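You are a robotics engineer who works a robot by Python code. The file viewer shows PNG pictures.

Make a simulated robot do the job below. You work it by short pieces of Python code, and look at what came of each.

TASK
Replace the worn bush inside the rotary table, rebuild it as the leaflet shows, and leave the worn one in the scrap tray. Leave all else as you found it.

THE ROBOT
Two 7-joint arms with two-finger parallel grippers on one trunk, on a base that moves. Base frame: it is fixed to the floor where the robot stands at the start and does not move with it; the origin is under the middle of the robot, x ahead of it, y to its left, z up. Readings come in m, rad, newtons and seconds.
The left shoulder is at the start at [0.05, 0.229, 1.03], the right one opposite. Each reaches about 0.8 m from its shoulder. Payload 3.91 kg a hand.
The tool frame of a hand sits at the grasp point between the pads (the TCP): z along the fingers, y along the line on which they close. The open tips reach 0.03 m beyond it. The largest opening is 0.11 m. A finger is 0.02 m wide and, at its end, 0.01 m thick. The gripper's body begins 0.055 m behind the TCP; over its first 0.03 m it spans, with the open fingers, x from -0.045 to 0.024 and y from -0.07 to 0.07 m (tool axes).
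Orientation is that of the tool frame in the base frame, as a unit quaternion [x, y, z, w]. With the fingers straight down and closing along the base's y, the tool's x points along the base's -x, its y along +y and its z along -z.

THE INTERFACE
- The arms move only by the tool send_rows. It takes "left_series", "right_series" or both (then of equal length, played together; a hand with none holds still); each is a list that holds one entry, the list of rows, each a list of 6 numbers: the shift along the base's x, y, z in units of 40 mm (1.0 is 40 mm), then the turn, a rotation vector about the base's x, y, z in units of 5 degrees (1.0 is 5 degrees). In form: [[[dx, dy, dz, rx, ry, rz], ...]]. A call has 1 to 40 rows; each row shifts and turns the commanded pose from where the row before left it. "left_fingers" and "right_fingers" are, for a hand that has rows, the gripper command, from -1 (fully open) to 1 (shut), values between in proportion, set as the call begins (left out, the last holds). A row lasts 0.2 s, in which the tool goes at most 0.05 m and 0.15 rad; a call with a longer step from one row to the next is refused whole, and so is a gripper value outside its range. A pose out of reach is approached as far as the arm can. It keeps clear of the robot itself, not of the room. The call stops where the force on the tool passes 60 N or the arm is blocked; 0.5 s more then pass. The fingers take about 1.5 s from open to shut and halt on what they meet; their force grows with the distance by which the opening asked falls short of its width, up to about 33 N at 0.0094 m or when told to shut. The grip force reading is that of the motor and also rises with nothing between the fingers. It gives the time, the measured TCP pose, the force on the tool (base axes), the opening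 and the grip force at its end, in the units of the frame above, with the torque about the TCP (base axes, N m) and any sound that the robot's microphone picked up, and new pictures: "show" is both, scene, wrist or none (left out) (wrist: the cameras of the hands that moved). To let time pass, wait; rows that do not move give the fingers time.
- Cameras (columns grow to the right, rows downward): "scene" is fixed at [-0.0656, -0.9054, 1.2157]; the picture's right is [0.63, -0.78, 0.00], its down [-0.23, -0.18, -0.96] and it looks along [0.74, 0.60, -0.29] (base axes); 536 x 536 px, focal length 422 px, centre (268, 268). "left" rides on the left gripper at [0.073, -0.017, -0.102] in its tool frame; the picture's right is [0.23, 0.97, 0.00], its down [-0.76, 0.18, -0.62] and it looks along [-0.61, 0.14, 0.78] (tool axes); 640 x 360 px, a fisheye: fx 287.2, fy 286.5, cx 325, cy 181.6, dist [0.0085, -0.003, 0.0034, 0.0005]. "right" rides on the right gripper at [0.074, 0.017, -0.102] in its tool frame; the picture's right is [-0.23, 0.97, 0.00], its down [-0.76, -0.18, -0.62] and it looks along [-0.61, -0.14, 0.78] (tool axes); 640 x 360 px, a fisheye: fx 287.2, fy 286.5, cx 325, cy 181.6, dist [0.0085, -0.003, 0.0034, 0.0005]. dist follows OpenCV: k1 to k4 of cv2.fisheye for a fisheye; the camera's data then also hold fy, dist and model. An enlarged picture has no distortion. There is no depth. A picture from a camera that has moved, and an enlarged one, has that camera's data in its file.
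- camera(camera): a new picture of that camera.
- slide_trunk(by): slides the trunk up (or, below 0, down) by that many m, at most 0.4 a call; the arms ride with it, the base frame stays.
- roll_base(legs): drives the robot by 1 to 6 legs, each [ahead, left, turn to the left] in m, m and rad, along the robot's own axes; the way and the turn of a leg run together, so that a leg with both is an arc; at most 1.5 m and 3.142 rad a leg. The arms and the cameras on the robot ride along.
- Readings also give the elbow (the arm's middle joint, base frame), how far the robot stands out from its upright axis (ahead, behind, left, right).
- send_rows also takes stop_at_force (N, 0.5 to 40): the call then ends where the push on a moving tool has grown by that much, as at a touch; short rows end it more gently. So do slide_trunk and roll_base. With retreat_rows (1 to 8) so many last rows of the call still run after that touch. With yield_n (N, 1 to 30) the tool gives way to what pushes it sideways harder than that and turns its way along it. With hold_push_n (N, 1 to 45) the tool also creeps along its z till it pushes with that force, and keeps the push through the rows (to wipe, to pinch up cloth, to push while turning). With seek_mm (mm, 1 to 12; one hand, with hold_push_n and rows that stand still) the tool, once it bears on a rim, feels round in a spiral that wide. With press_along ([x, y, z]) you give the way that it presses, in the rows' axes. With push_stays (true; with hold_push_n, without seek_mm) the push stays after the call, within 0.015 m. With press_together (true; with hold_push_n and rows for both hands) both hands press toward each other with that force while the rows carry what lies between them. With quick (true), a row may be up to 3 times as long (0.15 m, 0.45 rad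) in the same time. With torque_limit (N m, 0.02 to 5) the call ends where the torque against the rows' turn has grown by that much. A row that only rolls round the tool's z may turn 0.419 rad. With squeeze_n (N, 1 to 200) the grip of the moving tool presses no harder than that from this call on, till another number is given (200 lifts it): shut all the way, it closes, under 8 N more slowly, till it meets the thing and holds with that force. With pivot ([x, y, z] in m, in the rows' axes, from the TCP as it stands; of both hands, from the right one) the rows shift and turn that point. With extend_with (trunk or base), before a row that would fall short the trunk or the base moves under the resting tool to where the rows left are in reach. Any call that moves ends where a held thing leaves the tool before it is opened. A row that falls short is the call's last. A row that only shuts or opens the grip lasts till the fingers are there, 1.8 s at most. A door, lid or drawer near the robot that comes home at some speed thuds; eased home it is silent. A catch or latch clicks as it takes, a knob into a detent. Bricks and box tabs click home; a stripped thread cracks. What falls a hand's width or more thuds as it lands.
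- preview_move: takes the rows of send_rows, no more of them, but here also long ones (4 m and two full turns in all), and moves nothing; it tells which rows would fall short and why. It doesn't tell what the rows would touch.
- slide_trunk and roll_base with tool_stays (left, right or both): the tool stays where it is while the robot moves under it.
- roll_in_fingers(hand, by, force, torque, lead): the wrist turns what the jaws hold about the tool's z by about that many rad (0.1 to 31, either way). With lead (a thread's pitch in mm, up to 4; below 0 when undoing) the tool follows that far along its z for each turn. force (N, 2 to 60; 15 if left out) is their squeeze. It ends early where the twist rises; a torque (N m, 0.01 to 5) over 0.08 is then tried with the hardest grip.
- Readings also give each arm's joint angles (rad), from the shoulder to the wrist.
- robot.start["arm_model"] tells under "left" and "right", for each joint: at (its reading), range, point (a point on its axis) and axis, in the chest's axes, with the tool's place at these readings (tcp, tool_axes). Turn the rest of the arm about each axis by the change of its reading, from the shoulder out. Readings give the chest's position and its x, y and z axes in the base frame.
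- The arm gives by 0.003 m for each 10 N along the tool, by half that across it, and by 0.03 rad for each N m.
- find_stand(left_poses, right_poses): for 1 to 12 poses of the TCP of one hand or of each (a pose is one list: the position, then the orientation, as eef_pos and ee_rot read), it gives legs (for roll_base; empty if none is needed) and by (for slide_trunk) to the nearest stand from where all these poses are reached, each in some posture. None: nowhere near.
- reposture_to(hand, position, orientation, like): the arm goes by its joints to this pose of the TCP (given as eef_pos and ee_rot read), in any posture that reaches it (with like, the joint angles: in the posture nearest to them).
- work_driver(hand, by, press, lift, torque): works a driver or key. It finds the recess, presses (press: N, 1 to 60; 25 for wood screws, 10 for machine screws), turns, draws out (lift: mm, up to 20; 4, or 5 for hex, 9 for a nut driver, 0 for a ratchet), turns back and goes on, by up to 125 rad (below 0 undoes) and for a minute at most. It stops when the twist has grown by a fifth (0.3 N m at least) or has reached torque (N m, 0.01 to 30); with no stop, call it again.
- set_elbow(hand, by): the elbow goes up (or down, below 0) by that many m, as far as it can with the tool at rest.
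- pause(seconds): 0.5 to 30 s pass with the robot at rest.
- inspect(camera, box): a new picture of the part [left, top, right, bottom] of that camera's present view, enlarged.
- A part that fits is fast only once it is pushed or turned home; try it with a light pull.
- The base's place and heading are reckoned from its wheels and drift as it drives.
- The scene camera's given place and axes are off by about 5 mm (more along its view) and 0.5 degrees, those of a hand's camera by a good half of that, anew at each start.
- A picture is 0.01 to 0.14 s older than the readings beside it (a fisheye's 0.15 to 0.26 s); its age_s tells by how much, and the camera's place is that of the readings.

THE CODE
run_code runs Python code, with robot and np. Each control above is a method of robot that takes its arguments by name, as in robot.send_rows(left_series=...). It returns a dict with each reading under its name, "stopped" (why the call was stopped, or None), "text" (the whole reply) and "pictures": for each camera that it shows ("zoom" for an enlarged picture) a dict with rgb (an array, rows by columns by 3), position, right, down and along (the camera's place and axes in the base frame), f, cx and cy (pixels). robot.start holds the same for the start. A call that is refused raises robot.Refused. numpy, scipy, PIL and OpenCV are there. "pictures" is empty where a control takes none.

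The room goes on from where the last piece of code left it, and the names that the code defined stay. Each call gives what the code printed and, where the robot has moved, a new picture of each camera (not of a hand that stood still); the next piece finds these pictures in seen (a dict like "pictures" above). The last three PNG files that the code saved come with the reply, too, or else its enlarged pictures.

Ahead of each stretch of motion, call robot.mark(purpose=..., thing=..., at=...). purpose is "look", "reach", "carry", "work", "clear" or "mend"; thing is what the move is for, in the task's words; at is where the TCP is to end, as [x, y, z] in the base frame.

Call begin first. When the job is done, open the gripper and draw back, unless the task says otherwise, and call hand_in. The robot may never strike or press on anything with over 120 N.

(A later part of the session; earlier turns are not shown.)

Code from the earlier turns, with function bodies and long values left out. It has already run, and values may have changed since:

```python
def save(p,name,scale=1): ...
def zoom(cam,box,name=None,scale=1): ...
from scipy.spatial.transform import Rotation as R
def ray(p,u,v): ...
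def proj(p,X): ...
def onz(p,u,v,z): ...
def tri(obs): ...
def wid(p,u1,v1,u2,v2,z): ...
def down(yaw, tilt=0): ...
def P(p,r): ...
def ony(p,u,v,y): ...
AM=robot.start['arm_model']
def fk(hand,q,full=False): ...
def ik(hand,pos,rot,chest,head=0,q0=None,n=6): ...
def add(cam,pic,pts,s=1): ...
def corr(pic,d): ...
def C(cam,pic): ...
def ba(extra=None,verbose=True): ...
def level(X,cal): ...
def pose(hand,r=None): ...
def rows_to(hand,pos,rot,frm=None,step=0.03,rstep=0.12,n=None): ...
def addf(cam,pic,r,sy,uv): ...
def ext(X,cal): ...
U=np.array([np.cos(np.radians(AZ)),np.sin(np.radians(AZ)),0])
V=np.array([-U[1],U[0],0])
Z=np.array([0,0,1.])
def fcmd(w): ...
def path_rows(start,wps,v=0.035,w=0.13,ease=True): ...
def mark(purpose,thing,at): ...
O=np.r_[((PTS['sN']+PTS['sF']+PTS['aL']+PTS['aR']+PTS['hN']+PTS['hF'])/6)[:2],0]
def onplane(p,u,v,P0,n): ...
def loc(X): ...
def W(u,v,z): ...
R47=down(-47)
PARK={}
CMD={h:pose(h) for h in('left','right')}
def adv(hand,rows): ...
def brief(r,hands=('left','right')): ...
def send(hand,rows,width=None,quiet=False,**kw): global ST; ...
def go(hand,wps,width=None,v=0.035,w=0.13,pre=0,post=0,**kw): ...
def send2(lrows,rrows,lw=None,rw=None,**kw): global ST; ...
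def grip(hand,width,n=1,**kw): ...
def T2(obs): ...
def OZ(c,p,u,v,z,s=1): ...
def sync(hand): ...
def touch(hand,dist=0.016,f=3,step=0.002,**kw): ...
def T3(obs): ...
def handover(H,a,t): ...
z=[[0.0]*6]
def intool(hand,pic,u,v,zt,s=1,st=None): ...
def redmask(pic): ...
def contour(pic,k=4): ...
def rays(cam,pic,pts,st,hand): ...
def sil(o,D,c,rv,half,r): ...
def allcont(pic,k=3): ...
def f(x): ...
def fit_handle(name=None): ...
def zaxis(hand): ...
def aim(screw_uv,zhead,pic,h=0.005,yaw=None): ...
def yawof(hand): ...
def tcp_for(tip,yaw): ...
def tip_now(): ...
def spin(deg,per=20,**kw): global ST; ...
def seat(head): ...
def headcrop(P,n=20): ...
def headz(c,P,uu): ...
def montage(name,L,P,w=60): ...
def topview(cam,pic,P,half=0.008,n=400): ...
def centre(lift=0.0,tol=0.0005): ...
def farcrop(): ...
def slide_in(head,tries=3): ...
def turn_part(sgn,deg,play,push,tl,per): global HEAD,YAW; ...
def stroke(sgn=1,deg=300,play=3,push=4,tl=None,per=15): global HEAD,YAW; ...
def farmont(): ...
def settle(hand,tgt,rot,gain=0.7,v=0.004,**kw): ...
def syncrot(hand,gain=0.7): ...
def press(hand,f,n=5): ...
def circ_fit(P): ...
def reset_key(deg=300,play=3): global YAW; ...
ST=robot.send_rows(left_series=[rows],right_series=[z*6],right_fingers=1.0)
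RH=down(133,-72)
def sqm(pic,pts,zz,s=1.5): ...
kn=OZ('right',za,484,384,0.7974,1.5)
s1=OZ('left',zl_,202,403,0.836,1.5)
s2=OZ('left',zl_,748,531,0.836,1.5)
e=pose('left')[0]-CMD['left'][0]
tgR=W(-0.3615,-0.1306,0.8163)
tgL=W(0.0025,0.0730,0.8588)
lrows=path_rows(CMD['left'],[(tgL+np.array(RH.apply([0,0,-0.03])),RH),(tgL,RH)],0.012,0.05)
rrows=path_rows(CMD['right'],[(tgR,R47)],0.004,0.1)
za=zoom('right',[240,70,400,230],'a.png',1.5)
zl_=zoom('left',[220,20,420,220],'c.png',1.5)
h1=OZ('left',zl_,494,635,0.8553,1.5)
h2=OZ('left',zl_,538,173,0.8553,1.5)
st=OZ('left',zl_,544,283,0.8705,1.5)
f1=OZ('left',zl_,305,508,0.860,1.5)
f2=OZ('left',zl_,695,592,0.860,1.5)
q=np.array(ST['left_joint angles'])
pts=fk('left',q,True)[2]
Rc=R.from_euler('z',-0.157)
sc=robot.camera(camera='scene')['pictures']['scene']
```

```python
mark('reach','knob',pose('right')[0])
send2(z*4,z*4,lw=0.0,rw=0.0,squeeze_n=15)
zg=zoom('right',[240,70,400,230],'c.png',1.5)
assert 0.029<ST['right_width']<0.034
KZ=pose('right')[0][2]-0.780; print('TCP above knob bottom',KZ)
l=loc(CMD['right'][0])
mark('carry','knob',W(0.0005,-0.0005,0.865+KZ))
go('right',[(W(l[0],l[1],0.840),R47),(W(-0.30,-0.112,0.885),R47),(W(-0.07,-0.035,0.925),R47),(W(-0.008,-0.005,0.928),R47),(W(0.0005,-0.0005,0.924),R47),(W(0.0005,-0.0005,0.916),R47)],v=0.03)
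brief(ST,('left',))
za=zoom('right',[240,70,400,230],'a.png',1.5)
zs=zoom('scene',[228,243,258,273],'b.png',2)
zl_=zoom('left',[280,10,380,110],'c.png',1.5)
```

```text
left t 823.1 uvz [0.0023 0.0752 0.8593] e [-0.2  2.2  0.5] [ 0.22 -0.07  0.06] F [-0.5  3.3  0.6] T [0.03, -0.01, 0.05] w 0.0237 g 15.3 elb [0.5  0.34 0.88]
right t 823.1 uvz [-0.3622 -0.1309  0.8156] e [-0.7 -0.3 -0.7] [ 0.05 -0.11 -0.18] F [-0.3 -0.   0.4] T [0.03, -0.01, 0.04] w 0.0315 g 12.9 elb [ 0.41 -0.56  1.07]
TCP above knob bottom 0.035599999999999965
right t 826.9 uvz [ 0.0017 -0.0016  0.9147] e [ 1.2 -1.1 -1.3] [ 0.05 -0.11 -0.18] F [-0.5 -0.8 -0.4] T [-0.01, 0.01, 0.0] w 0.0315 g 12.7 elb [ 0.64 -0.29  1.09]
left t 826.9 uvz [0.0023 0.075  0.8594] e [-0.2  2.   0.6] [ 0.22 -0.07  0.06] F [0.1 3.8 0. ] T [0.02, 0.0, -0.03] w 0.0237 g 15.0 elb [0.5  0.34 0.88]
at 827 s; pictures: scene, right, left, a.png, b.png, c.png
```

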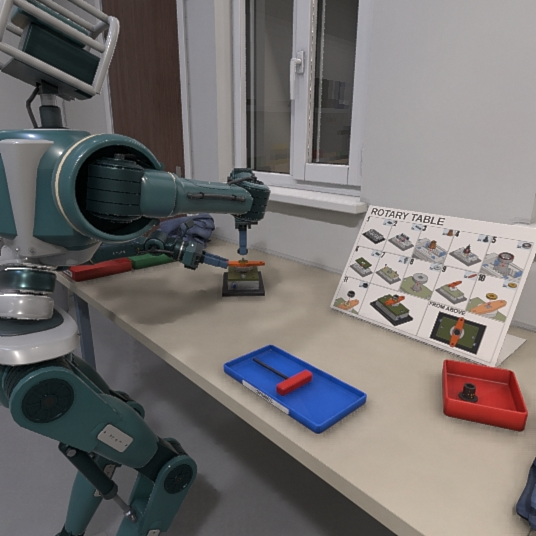

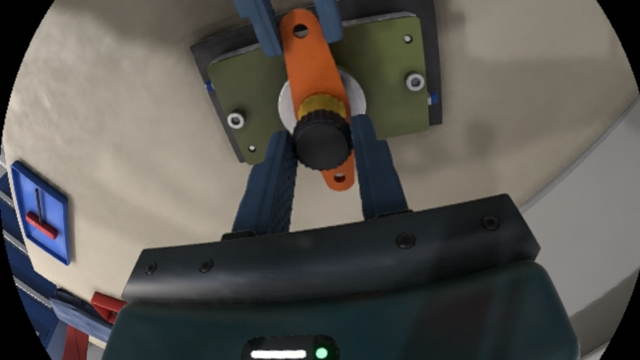

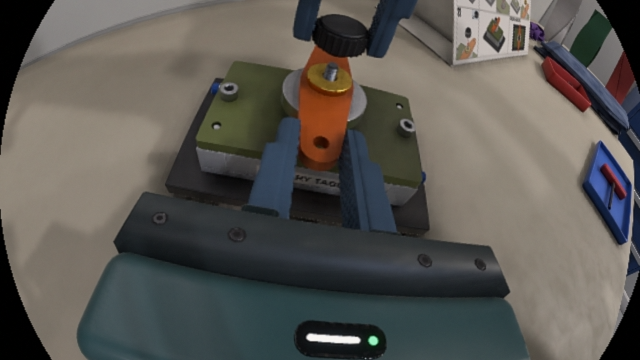

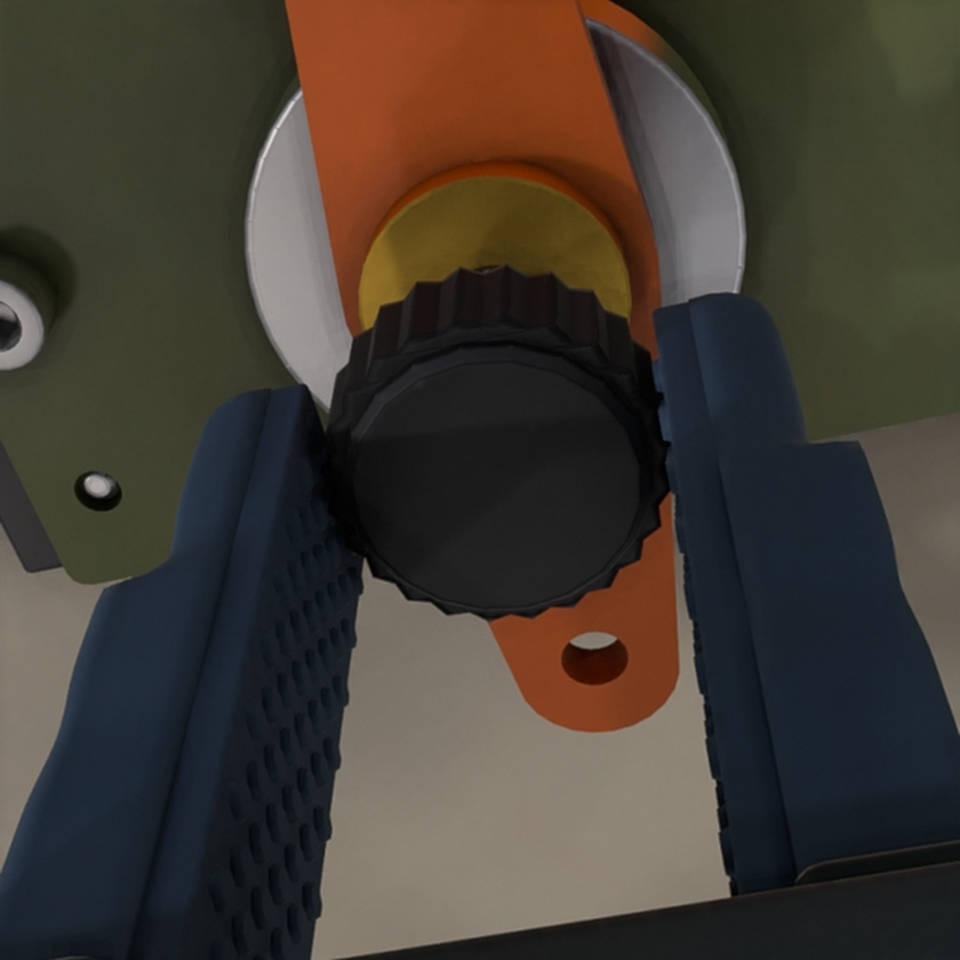

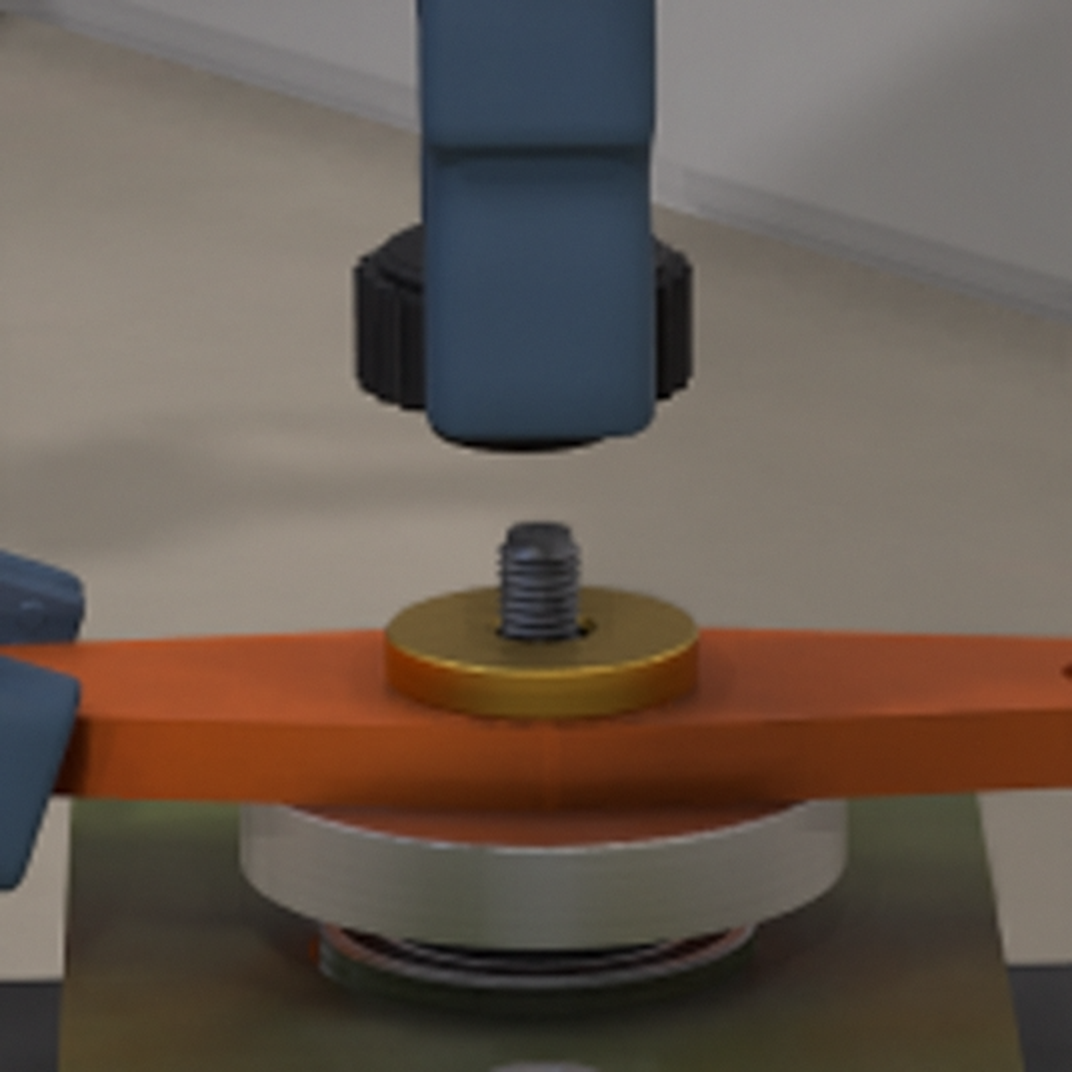

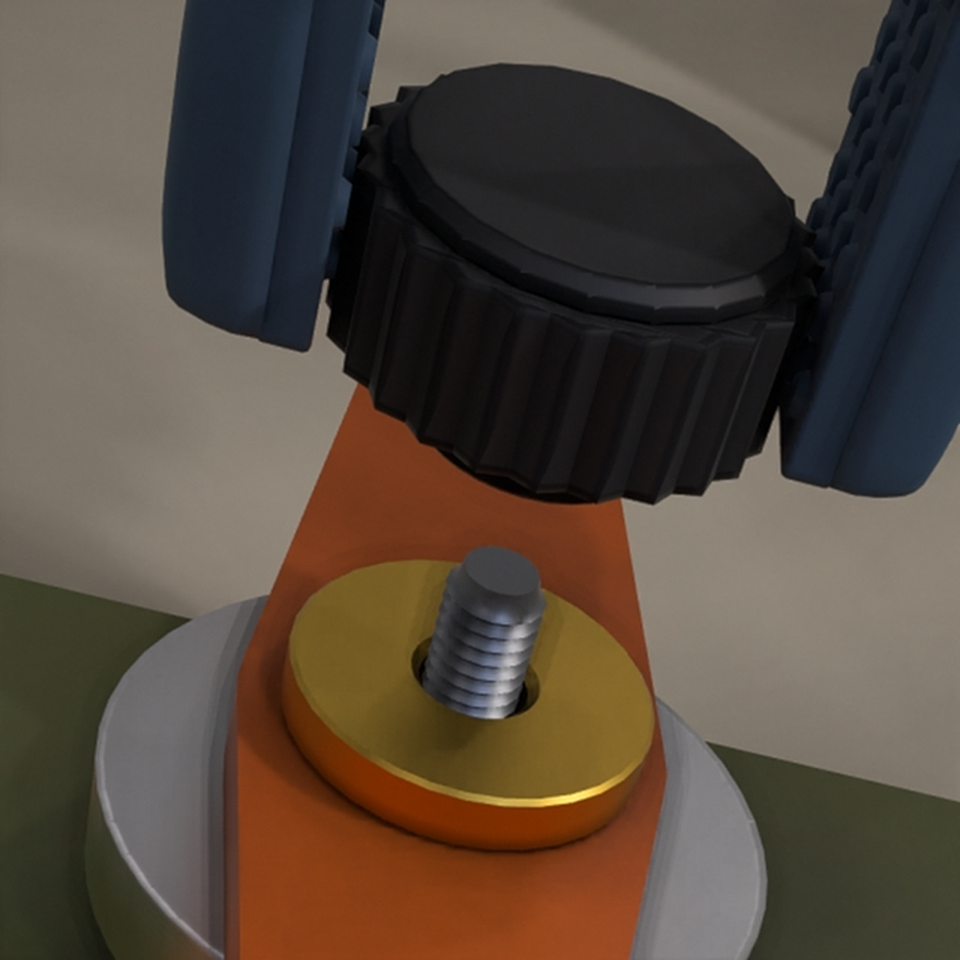

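```python
def onv(pic,u,v,vv,s=1.5):
    o,d=ray(C('left',pic),u/s,v/s); t=(vv-(o-O)@V)/(d@V); return loc(o+d*t).round(4)
print(onv(zl_,501,572,0.0),onv(zl_,599,170,0.0014),onv(zl_,472,678,0.0))
print([l for l in ST['text'].split('\n') if 'allow' in l],ST['right_joint angles'])
print('knob in right cam',OZ('right',za,496,478,0.8965,1.5),'washer',OZ('right',za,495,302,0.860,1.5),loc(pose('right')[0]))
```

```text
[ 0.0004 -0.      0.87  ] [0.0012 0.0014 0.8995] [0.0004 0.     0.8606]
["right joints allow a turn about the tool's z of: [4.538, -1.396]"] [1.41, -0.019, -1.382, 1.004, -1.808, 1.641, -1.477]
knob in right cam [0.002  0.0009 0.8965] washer [0.0016 0.0007 0.86  ] [ 0.0017 -0.0016  0.9147]
at 827 s; pictures: none, as the robot has not moved
```

```python
e=pose('right')[0]-CMD['right'][0]; CMD['right']=(CMD['right'][0]+0.7*e,CMD['right'][1])
rrows=path_rows(CMD['right'],[(W(0.0011,-0.0022,0.909),R47)],0.003,0.1)
lrows=rows_to('left',CMD['left'][0]+V*0.0014,CMD['left'][1],frm=CMD['left'],n=2)
send2(lrows,rrows)
zs=zoom('scene',[228,243,258,273],'b.png',2)
zl_=zoom('left',[280,10,380,110],'c.png',1.5)
```

```text
left t 828.3 uvz [0.0023 0.0753 0.8593] e [-0.2  0.9  0.5] [ 0.04 -0.08  0.14] F [-0.1  1.3  0.2] T [-0.01, -0.01, 0.06] w 0.0237 g 15.8 elb [0.49 0.34 0.87]
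right t 828.3 uvz [-0.0011 -0.0028  0.9088] e [-2.2 -0.6 -0.2] [ 0.09 -0.21 -0.18] F [-0.2 -0.1 -0.9] T [-0.03, -0.01, -0.01] w 0.0315 g 12.9 elb [ 0.64 -0.29  1.09]
at 828 s; pictures: scene, right, b.png, c.png
```

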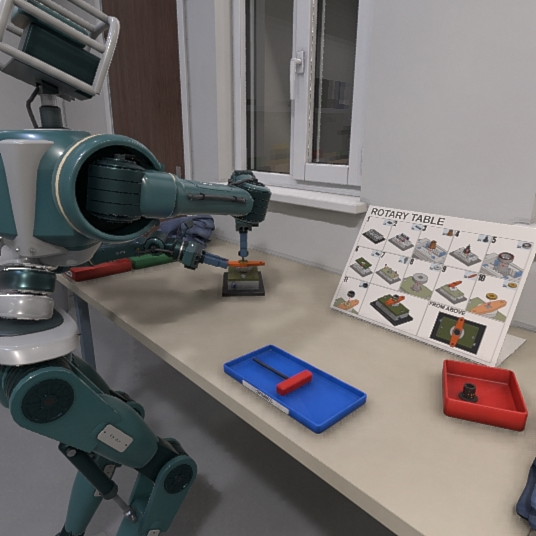

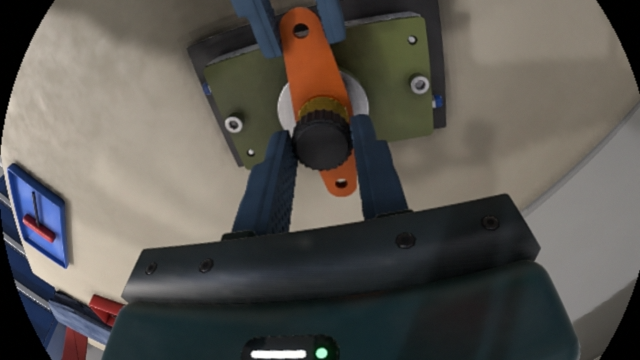

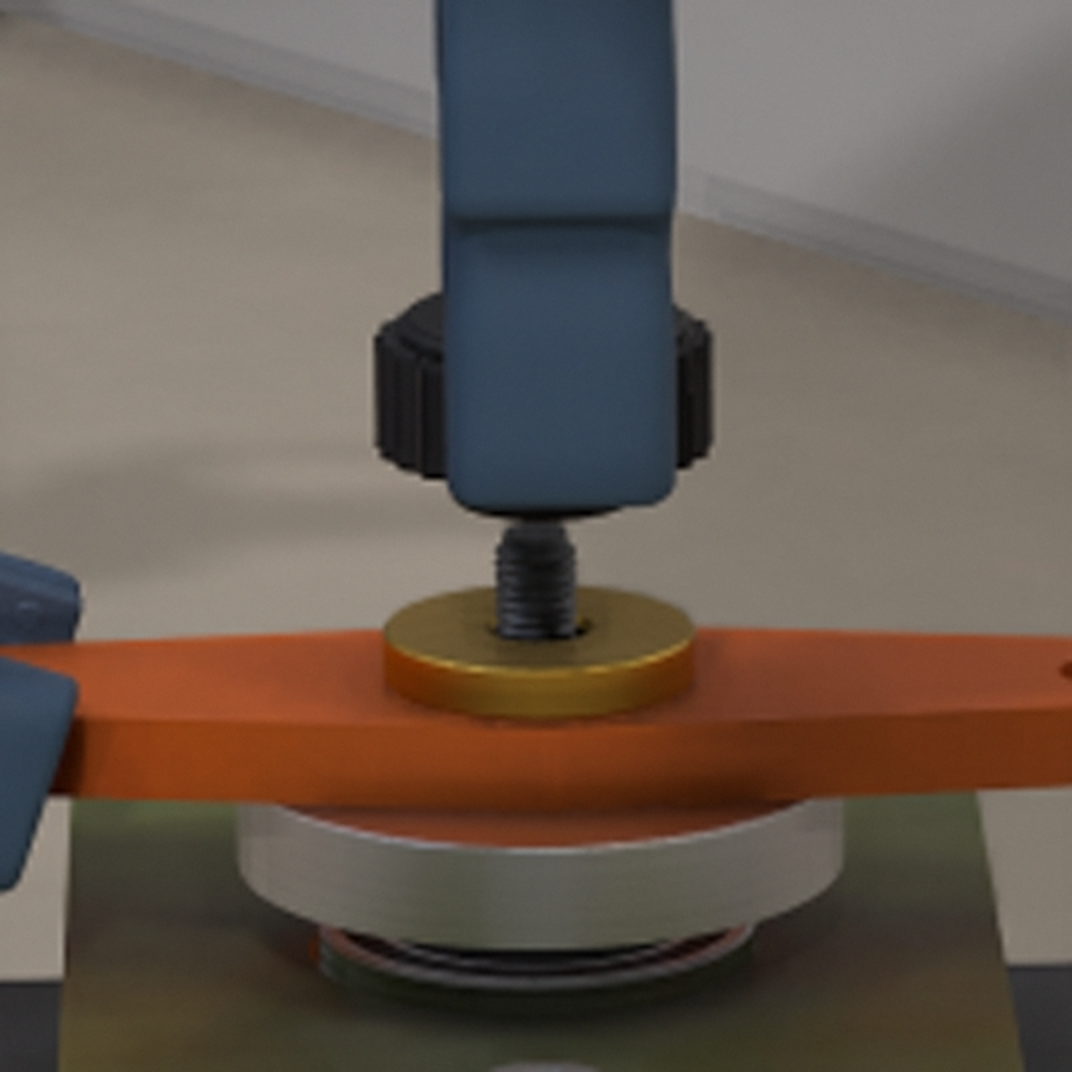

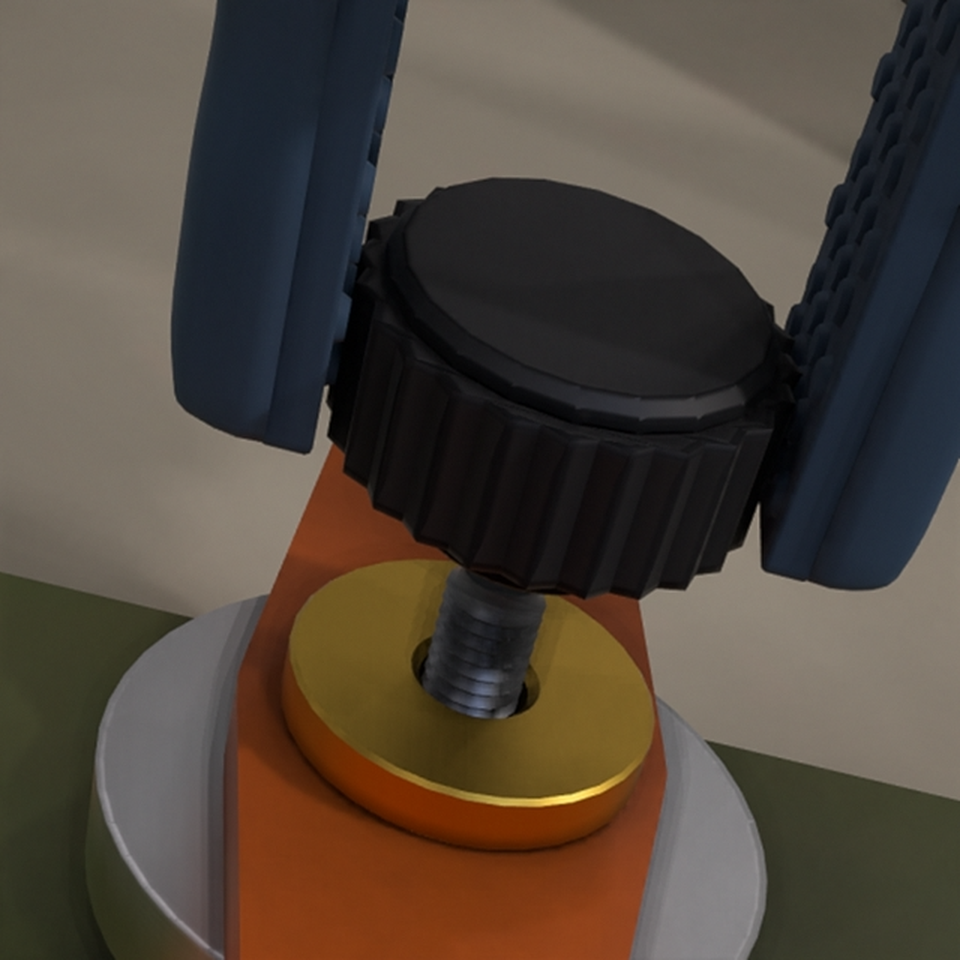

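```python
k=onv(zl_,588,286,-0.0008); print(k)
du=0.0004-k[0]
c=CMD['right']
d0=U*0.7*du+V*0.0007-Z*0.0012
rows=[list(map(float,np.r_[d0/0.04,0,0,0]))]+[[0,0,-0.0012/0.04,0,0,0]]*10
send('right',rows,stop_at_force=3,quiet=True)
if ST['stopped']: CMD['right']=(np.r_[(c[0]+d0)[:2],pose('right')[0][2]],c[1])
brief(ST)
zs=zoom('scene',[228,243,258,273],'b.png',2)
zl_=zoom('left',[280,10,380,110],'c.png',1.5)
```

```text
[-0.0003 -0.0008  0.8912]
left t 830.4 uvz [0.0023 0.0754 0.8592] e [-0.2  1.   0.4] [ 0.03 -0.05 -0.01] F [-0.5 -0.5 -0.7] T [-0.03, 0.0, 0.03] w 0.0237 g 16.5 elb [0.49 0.34 0.87]
right t 830.4 uvz [ 0.     -0.0022  0.9009] e [-1.6 -0.7  0. ] [ 0.05 -0.11 -0.18] F [-0.   0.4 -0.3] T [-0.03, -0.01, -0.01] w 0.0315 g 12.7 elb [ 0.63 -0.29  1.09]
  >> ["stopped in row 8 (right hand): the force on the tool changed by as much as was asked; the commanded pose now lies on the row's line, as far along as the tool got"]
at 830 s; pictures: scene, right, b.png, c.png
```

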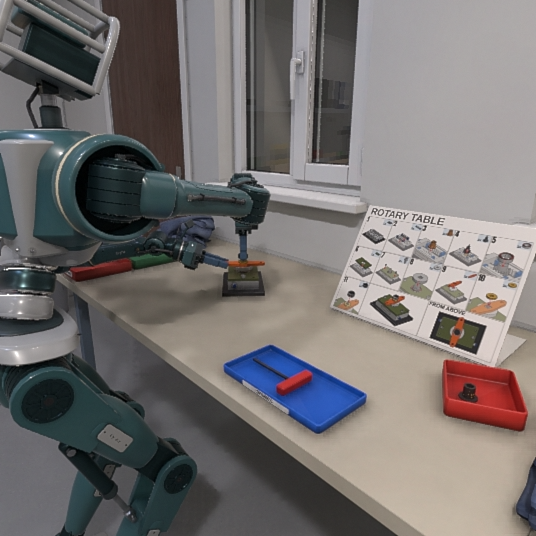

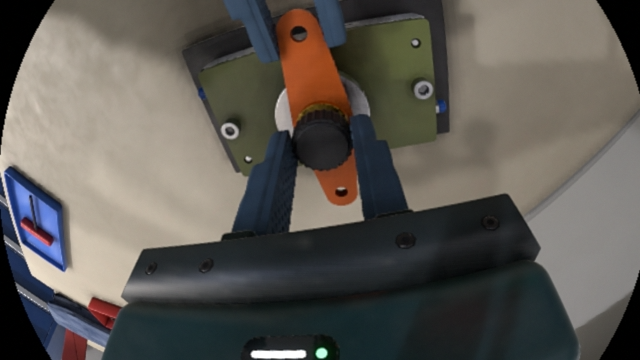

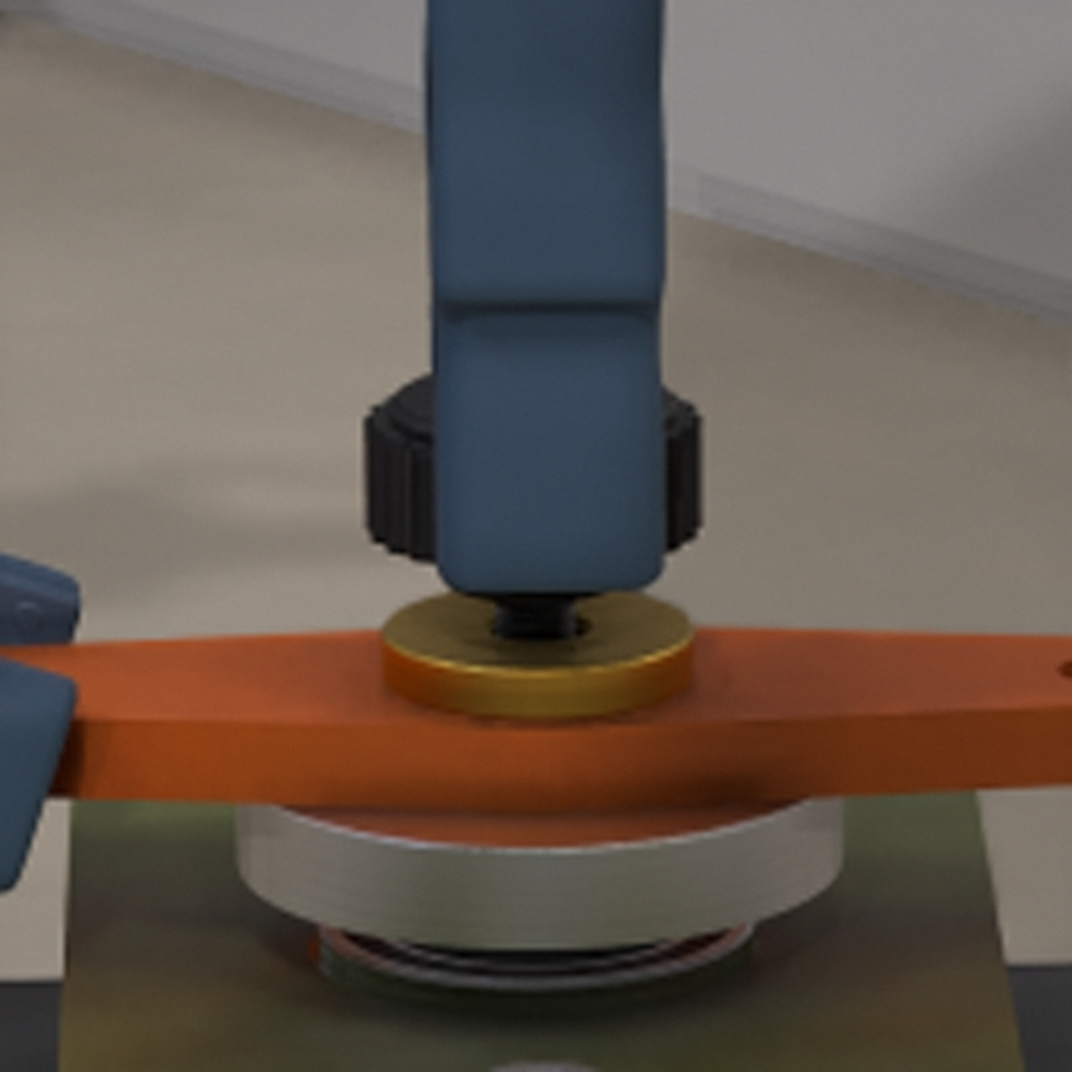

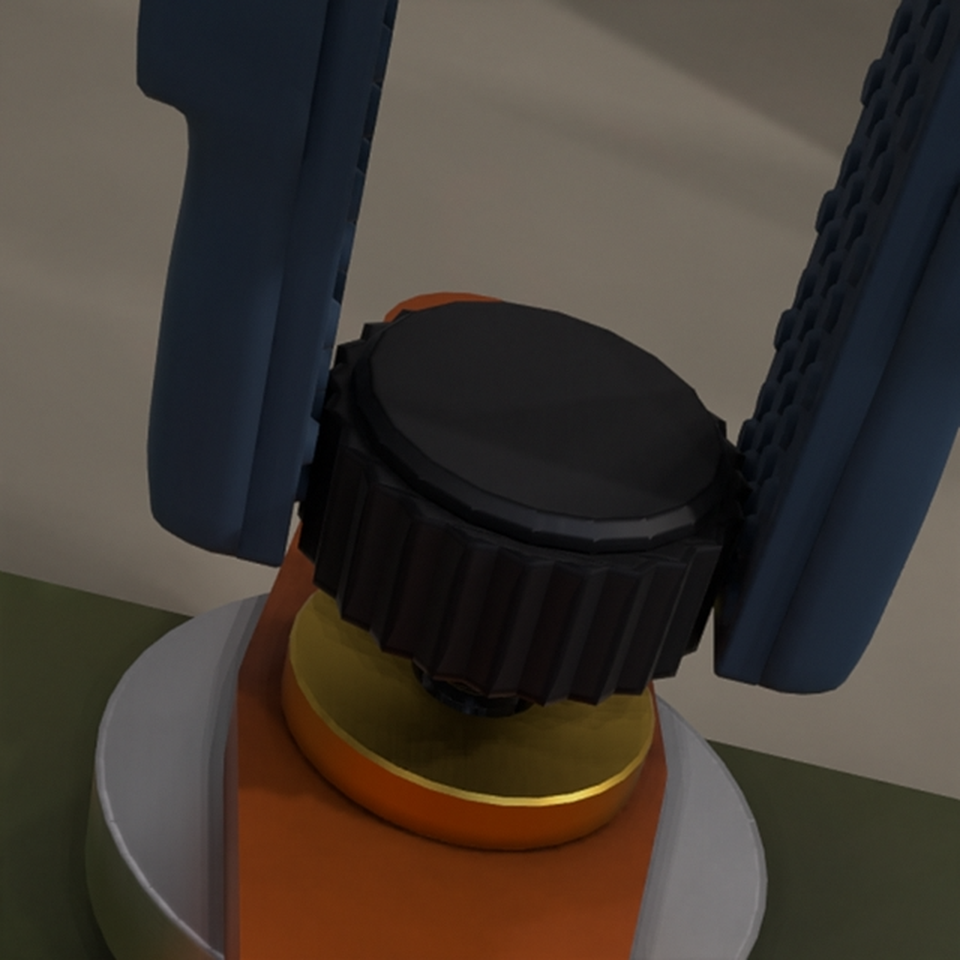

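```python
def rspin(deg,per=18,piv=None,width=None,shift=None,pre=0,**kw):
    global ST
    n=int(np.ceil(abs(deg)/per))+2; wg=np.ones(n); wg[0]=wg[-1]=0.4; wg/=wg.sum()
    sh=np.zeros(3) if shift is None else np.array(shift)
    rows=[[0.0]*6]*pre+[list(map(float,np.r_[sh*w/0.04,0,0,deg*w/5])) for w in wg]
    p,Rr=CMD['right']; R2=R.from_euler('z',deg,degrees=True); a={}
    if piv is not None: a['pivot']=list(map(float,piv)); pn=p+piv-R2.apply(piv)+sh
    else: pn=p+sh
    if width is not None: a['right_fingers']=fcmd(width)
    ST=robot.send_rows(right_series=[rows],**a,**kw)
    if 'hold_push_n' in kw: pn[2]=pose('right')[0][2]
    CMD['right']=(pn,R2*Rr)
    if ST['stopped']: CMD['right']=pose('right')
    brief(ST)
mark('work','knob',pose('right')[0]-Z*0.005)
rspin(-240,per=13,piv=V*0.0013,hold_push_n=3,torque_limit=0.4)
print(yawof('right'),[l for l in ST['text'].split('\n') if 'allow' in l])
zs=zoom('scene',[228,243,258,273],'b.png',2)
zl_=zoom('left',[280,10,380,110],'c.png',1.5)
```

```text
left t 835.0 uvz [0.0023 0.0756 0.8593] e [-0.2  1.2  0.5] [ 0.07 -0.14  0.05] F [-0.9  0.  -0.4] T [0.0, -0.02, 0.01] w 0.0237 g 15.3 elb [0.49 0.34 0.87]
right t 835.0 uvz [0.0009 0.0002 0.9   ] e [-1.8 -0.2  0. ] [-0.1   0.13  0.07] F [ 0.5 -1.3  3. ] T [-0.01, 0.03, 0.03] w 0.0315 g 13.2 elb [ 0.63 -0.28  1.05]
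73.07473929801215 ["right joints allow a turn about the tool's z of: [0.349, -5.585]"]
at 835 s; pictures: scene, right, b.png, c.png
```

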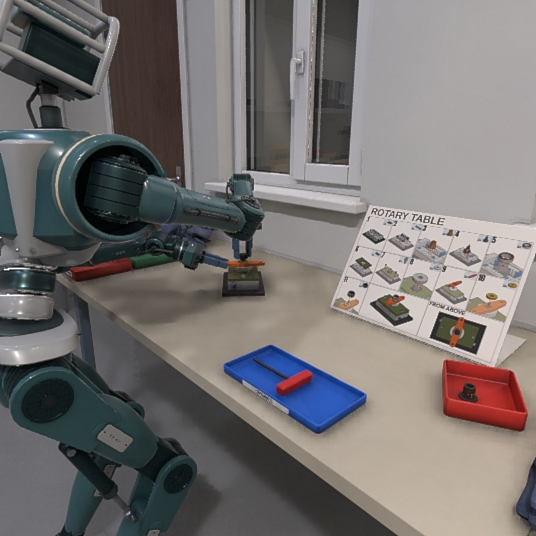

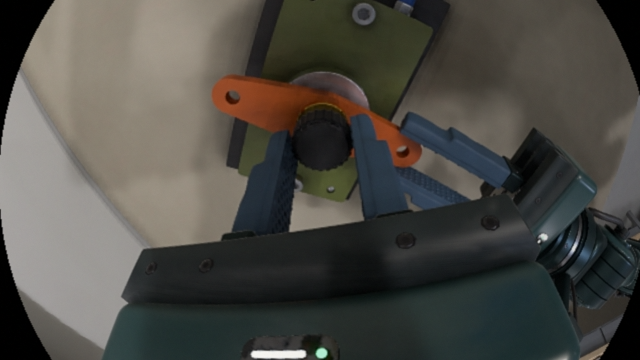

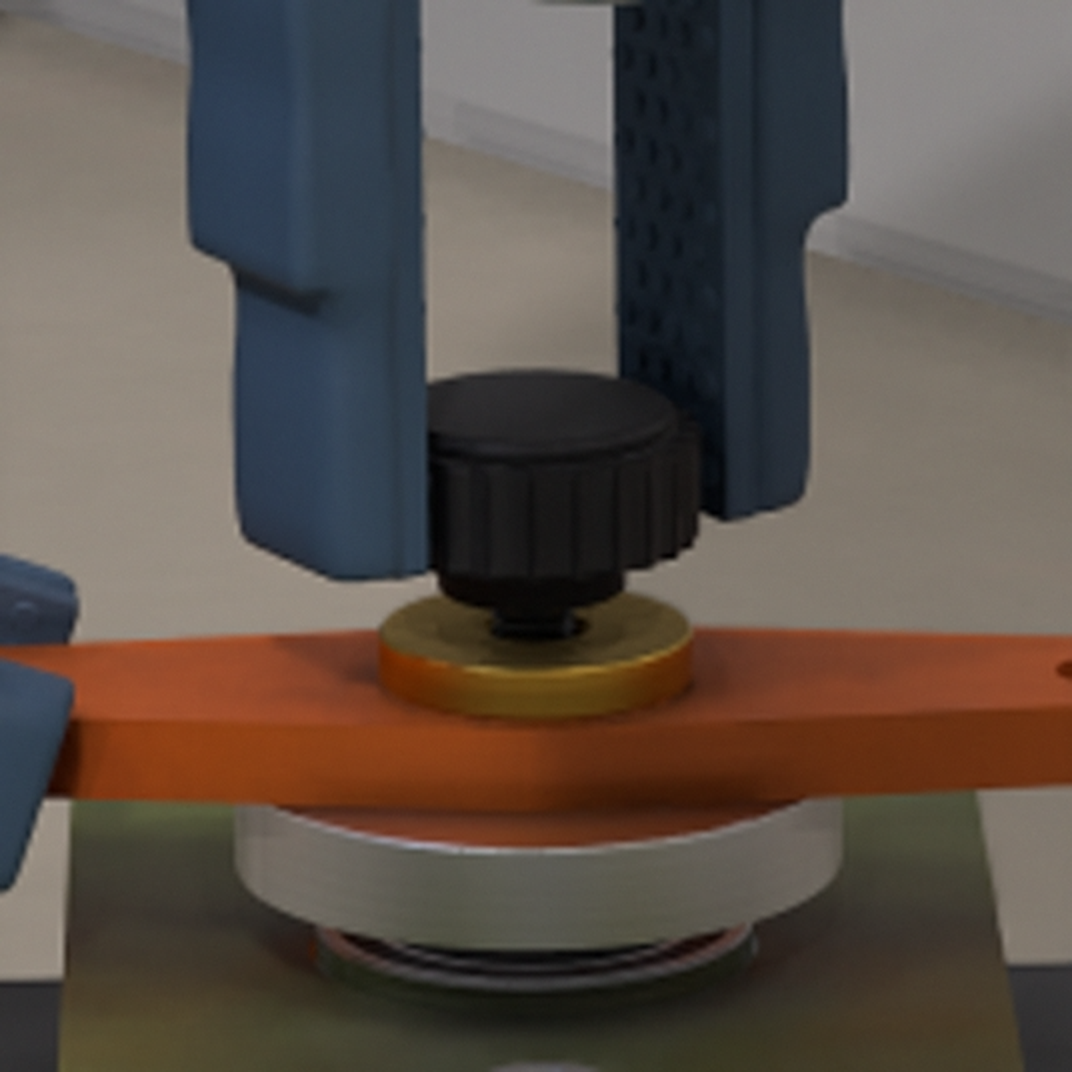

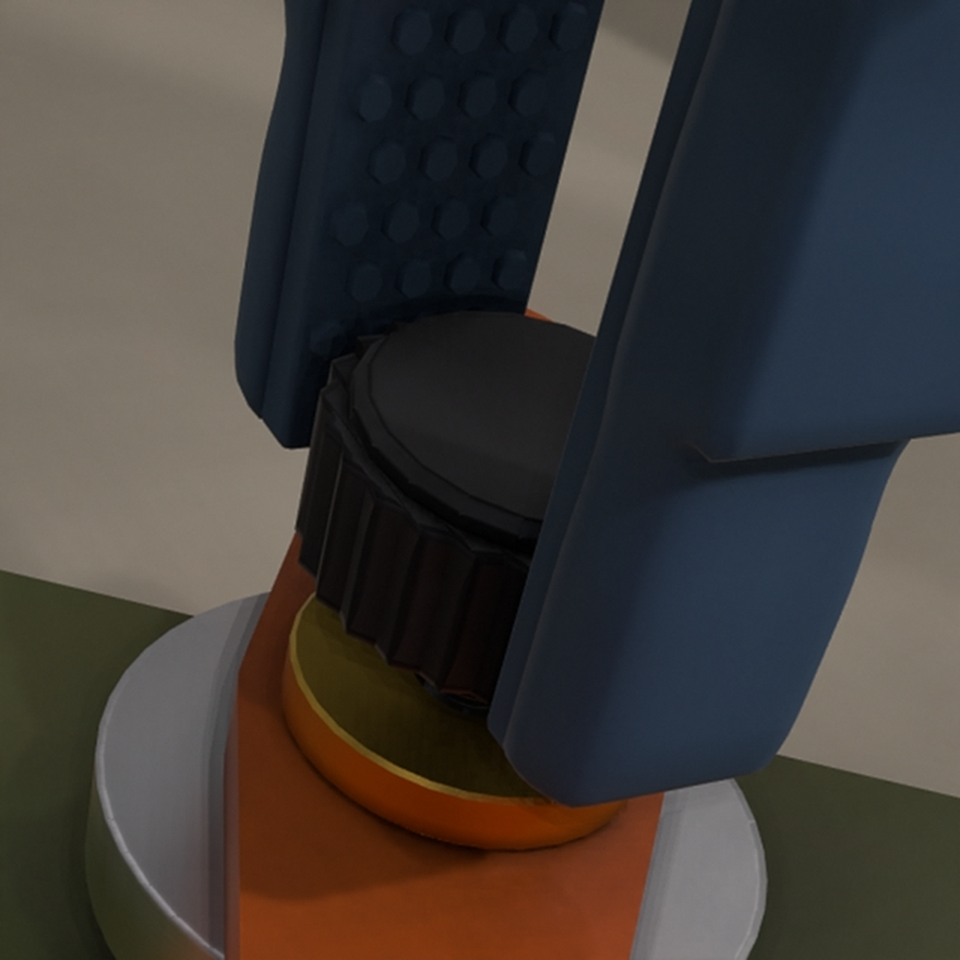

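```python
AX=W(0.0,-0.0006,0)
KNZ=0.9000
def kreset(deg=300):
    e=pose('right')[0]-CMD['right'][0]; e[2]=0
    tgt=AX+Z*(KNZ+0.0012)-0.6*e
    rspin(deg,per=20,width=0.043,shift=tgt-CMD['right'][0],pre=2)
    grip('right',0.0,n=2,squeeze_n=15,quiet=True)
def kstroke(deg=300,tl=0.4,per=15):
    global KNZ
    rspin(-deg,per=per,hold_push_n=2.5,torque_limit=tl)
    if ST['stopped']: return False
    KNZ-=0.00125*deg/360; return True
for k in range(2):
    kreset(); print('  gripped',ST['right_width'],loc(pose('right')[0]).round(4),np.round(ST['right_contact_force'],1))
    ok=kstroke(); print('--',k,ok,round(KNZ,4))
    if not ok: break
zs=zoom('scene',[228,243,258,273],'b.png',2)
```

```text
left t 839.5 uvz [0.0023 0.0755 0.8592] e [-0.2  1.1  0.4] [ 0.03 -0.05 -0.01] F [ 0.6 -0.  -0.1] T [-0.02, 0.01, -0.01] w 0.0237 g 15.4 elb [0.49 0.34 0.88]
right t 839.5 uvz [0.0013 0.0006 0.9004] e [ 0.2  1.1 -0.8] [0.39 0.14 0.21] F [ 0.2 -0.3 -0.1] T [0.01, -0.04, 0.01] w 0.0434 g 0.0 elb [ 0.64 -0.29  1.1 ]
  gripped 0.0307 [0.0013 0.0006 0.9002] [-0.1 -0.2 -0.1]
left t 845.4 uvz [0.0023 0.0756 0.8593] e [-0.2  1.2  0.5] [ 0.03 -0.05 -0.01] F [1.1 2.2 0.4] T [-0.01, 0.01, -0.03] w 0.0237 g 15.7 elb [0.49 0.34 0.88]
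right t 845.4 uvz [0.0012 0.0001 0.8997] e [0.1 0.6 0. ] [-0.09  0.24  0.01] F [ 1.4 -1.2  2.9] T [0.03, -0.01, 0.02] w 0.0308 g 15.8 elb [ 0.63 -0.29  1.07]
-- 0 True 0.899
left t 849.9 uvz [0.0023 0.0755 0.8592] e [-0.2  1.1  0.4] [ 0.03 -0.05 -0.01] F [-0.1  0.2 -0.3] T [-0.01, -0.02, -0.01] w 0.0236 g 15.0 elb [0.49 0.34 0.88]
right t 849.9 uvz [-0.0004 -0.0019  0.8994] e [-0.3 -1.  -0.8] [ 0.67 -0.06  0.33] F [-0.3 -0.4 -0.1] T [-0.01, 0.02, -0.02] w 0.0427 g 0.1 elb [ 0.64 -0.29  1.1 ]
  gripped 0.0306 [-0.0002 -0.0004  0.8991] [-1.6  2.7 -0.3]
left t 856.1 uvz [0.0021 0.0756 0.8593] e [-0.4  1.2  0.5] [ 0.03 -0.05 -0.01] F [-0.7  0.5 -0.9] T [0.03, 0.01, -0.01] w 0.0235 g 15.4 elb [0.49 0.34 0.88]
right t 856.1 uvz [-0.0005 -0.0004  0.8978] e [-0.4  0.5  0. ] [0.03 0.23 0.17] F [2.4 1.4 2.8] T [0.07, -0.04, 0.02] w 0.0306 g 15.8 elb [ 0.64 -0.29  1.08]
-- 1 True 0.8979
at 856 s; pictures: scene, b.png
```

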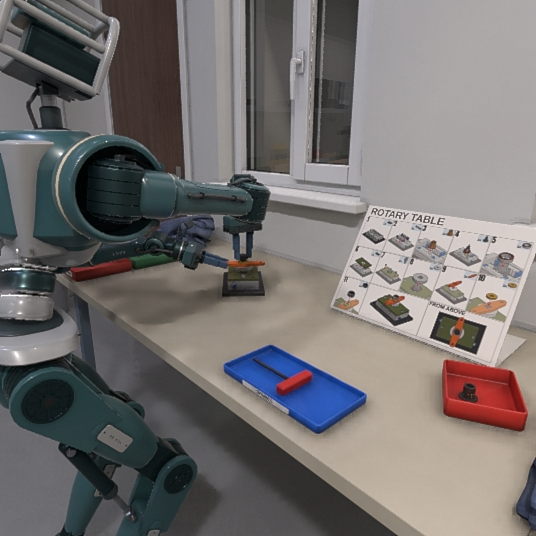

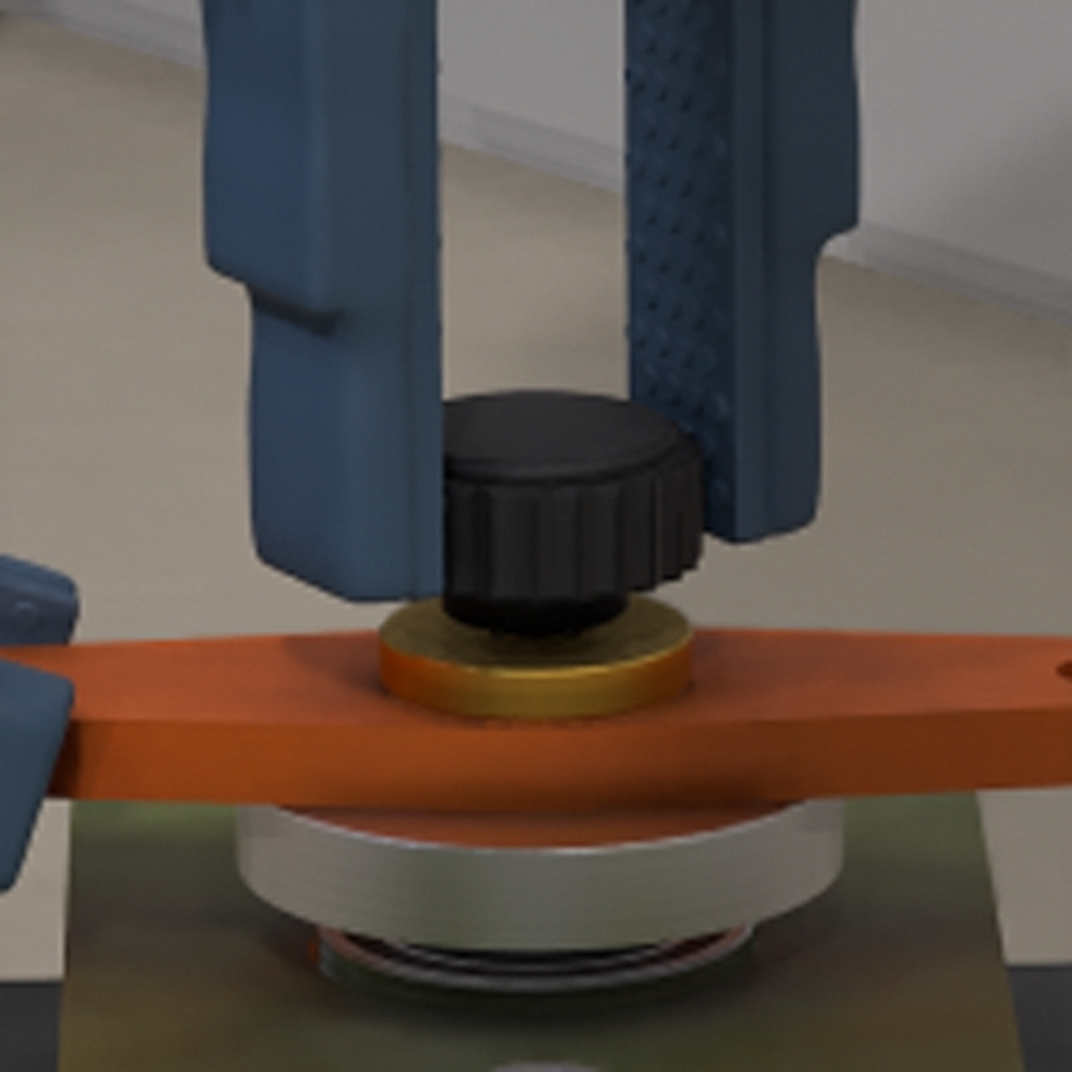

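```python
kreset(311); ok=kstroke(321); print('--',ok,round(KNZ,4),yawof('right'))
if ok:
    e=pose('right')[0]-CMD['right'][0]; e[2]=0
    rspin(321,per=20,width=0.043,shift=AX+Z*(KNZ+0.0012)-0.6*e-CMD['right'][0],pre=2)
    grip('right',0.0,n=2,squeeze_n=200,quiet=True)
    ok=kstroke(250,tl=0.35); print('--',ok,round(KNZ,4),yawof('right'))
    if ok:
        ok=kstroke(71,tl=0.55,per=4); print('--',ok,round(KNZ,4),yawof('right'))
zs=zoom('scene',[228,243,258,273],'b.png',2)
zl_=zoom('left',[220,20,420,220],'c.png',1.5)
```

```text
left t 860.7 uvz [0.0023 0.0756 0.8592] e [-0.2  1.2  0.4] [ 0.03 -0.05 -0.01] F [-0.4 -0.   0.7] T [-0.04, 0.03, -0.02] w 0.0235 g 15.3 elb [0.49 0.34 0.88]
right t 860.7 uvz [-0.0007 -0.001   0.8975] e [-0.9 -0.1 -1.6] [0.37 0.18 0.37] F [0.4 0.2 1.2] T [0.02, 0.02, 0.01] w 0.0429 g 0.1 elb [ 0.64 -0.29  1.11]
left t 867.3 uvz [0.0022 0.0758 0.8592] e [-0.3  1.4  0.4] [ 0.12 -0.02 -0.04] F [-0.   1.3 -0.4] T [0.05, -0.01, -0.04] w 0.0235 g 15.2 elb [0.49 0.34 0.88]
right t 867.3 uvz [-0.0016 -0.0008  0.8959] e [-1.9  0.1  0. ] [ 0.02  0.11 -0.17] F [ 1.6 -1.1  2.5] T [0.06, -0.05, 0.02] w 0.0309 g 12.5 elb [ 0.64 -0.29  1.09]
-- True 0.8968 62.832008537404796
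left t 872.1 uvz [0.0023 0.0757 0.8592] e [-0.2  1.3  0.4] [ 0.12 -0.02 -0.04] F [ 0.2  1.5 -0.7] T [0.02, 0.0, -0.04] w 0.0235 g 15.8 elb [0.49 0.34 0.88]
right t 872.1 uvz [-0.0011 -0.0019  0.8971] e [-2.2 -1.2 -0.9] [0.31 0.08 0.24] F [0.6 0.2 0.1] T [0.02, 0.0, 0.01] w 0.0428 g 0.0 elb [ 0.64 -0.29  1.11]
left t 877.3 uvz [0.0025 0.0757 0.8591] e [-0.   1.3  0.3] [ 0.12 -0.02 -0.04] F [0.  1.1 0.9] T [0.02, 0.02, -0.04] w 0.0236 g 15.4 elb [0.49 0.34 0.88]
right t 877.3 uvz [-0.0001 -0.0014  0.8961] e [-1.2 -0.8  0. ] [-0.06 -0.15  0.31] F [1.8 0.9 2.6] T [0.15, -0.13, 0.12] w 0.0301 g 32.6 elb [ 0.64 -0.29  1.1 ]
-- True 0.8959 134.31036395151253
left t 881.7 uvz [0.0014 0.0749 0.858 ] e [-1.1  0.5 -0.8] [ 0.14 -0.14  0.24] F [2.1 0.9 0.1] T [0.03, 0.0, 0.02] w 0.0237 g 15.2 elb [0.49 0.34 0.87]
right t 881.7 uvz [ 0.0004 -0.0003  0.8976] e [-0.7  0.3  0. ] [-0.04  0.36  0.6 ] F [ 0.6 -0.5  3.1] T [0.04, -0.03, 0.24] w 0.0301 g 32.5 elb [ 0.64 -0.29  1.1 ]
-- True 0.8957 63.59808328218475
at 882 s; pictures: scene, right, b.png, c.png
```

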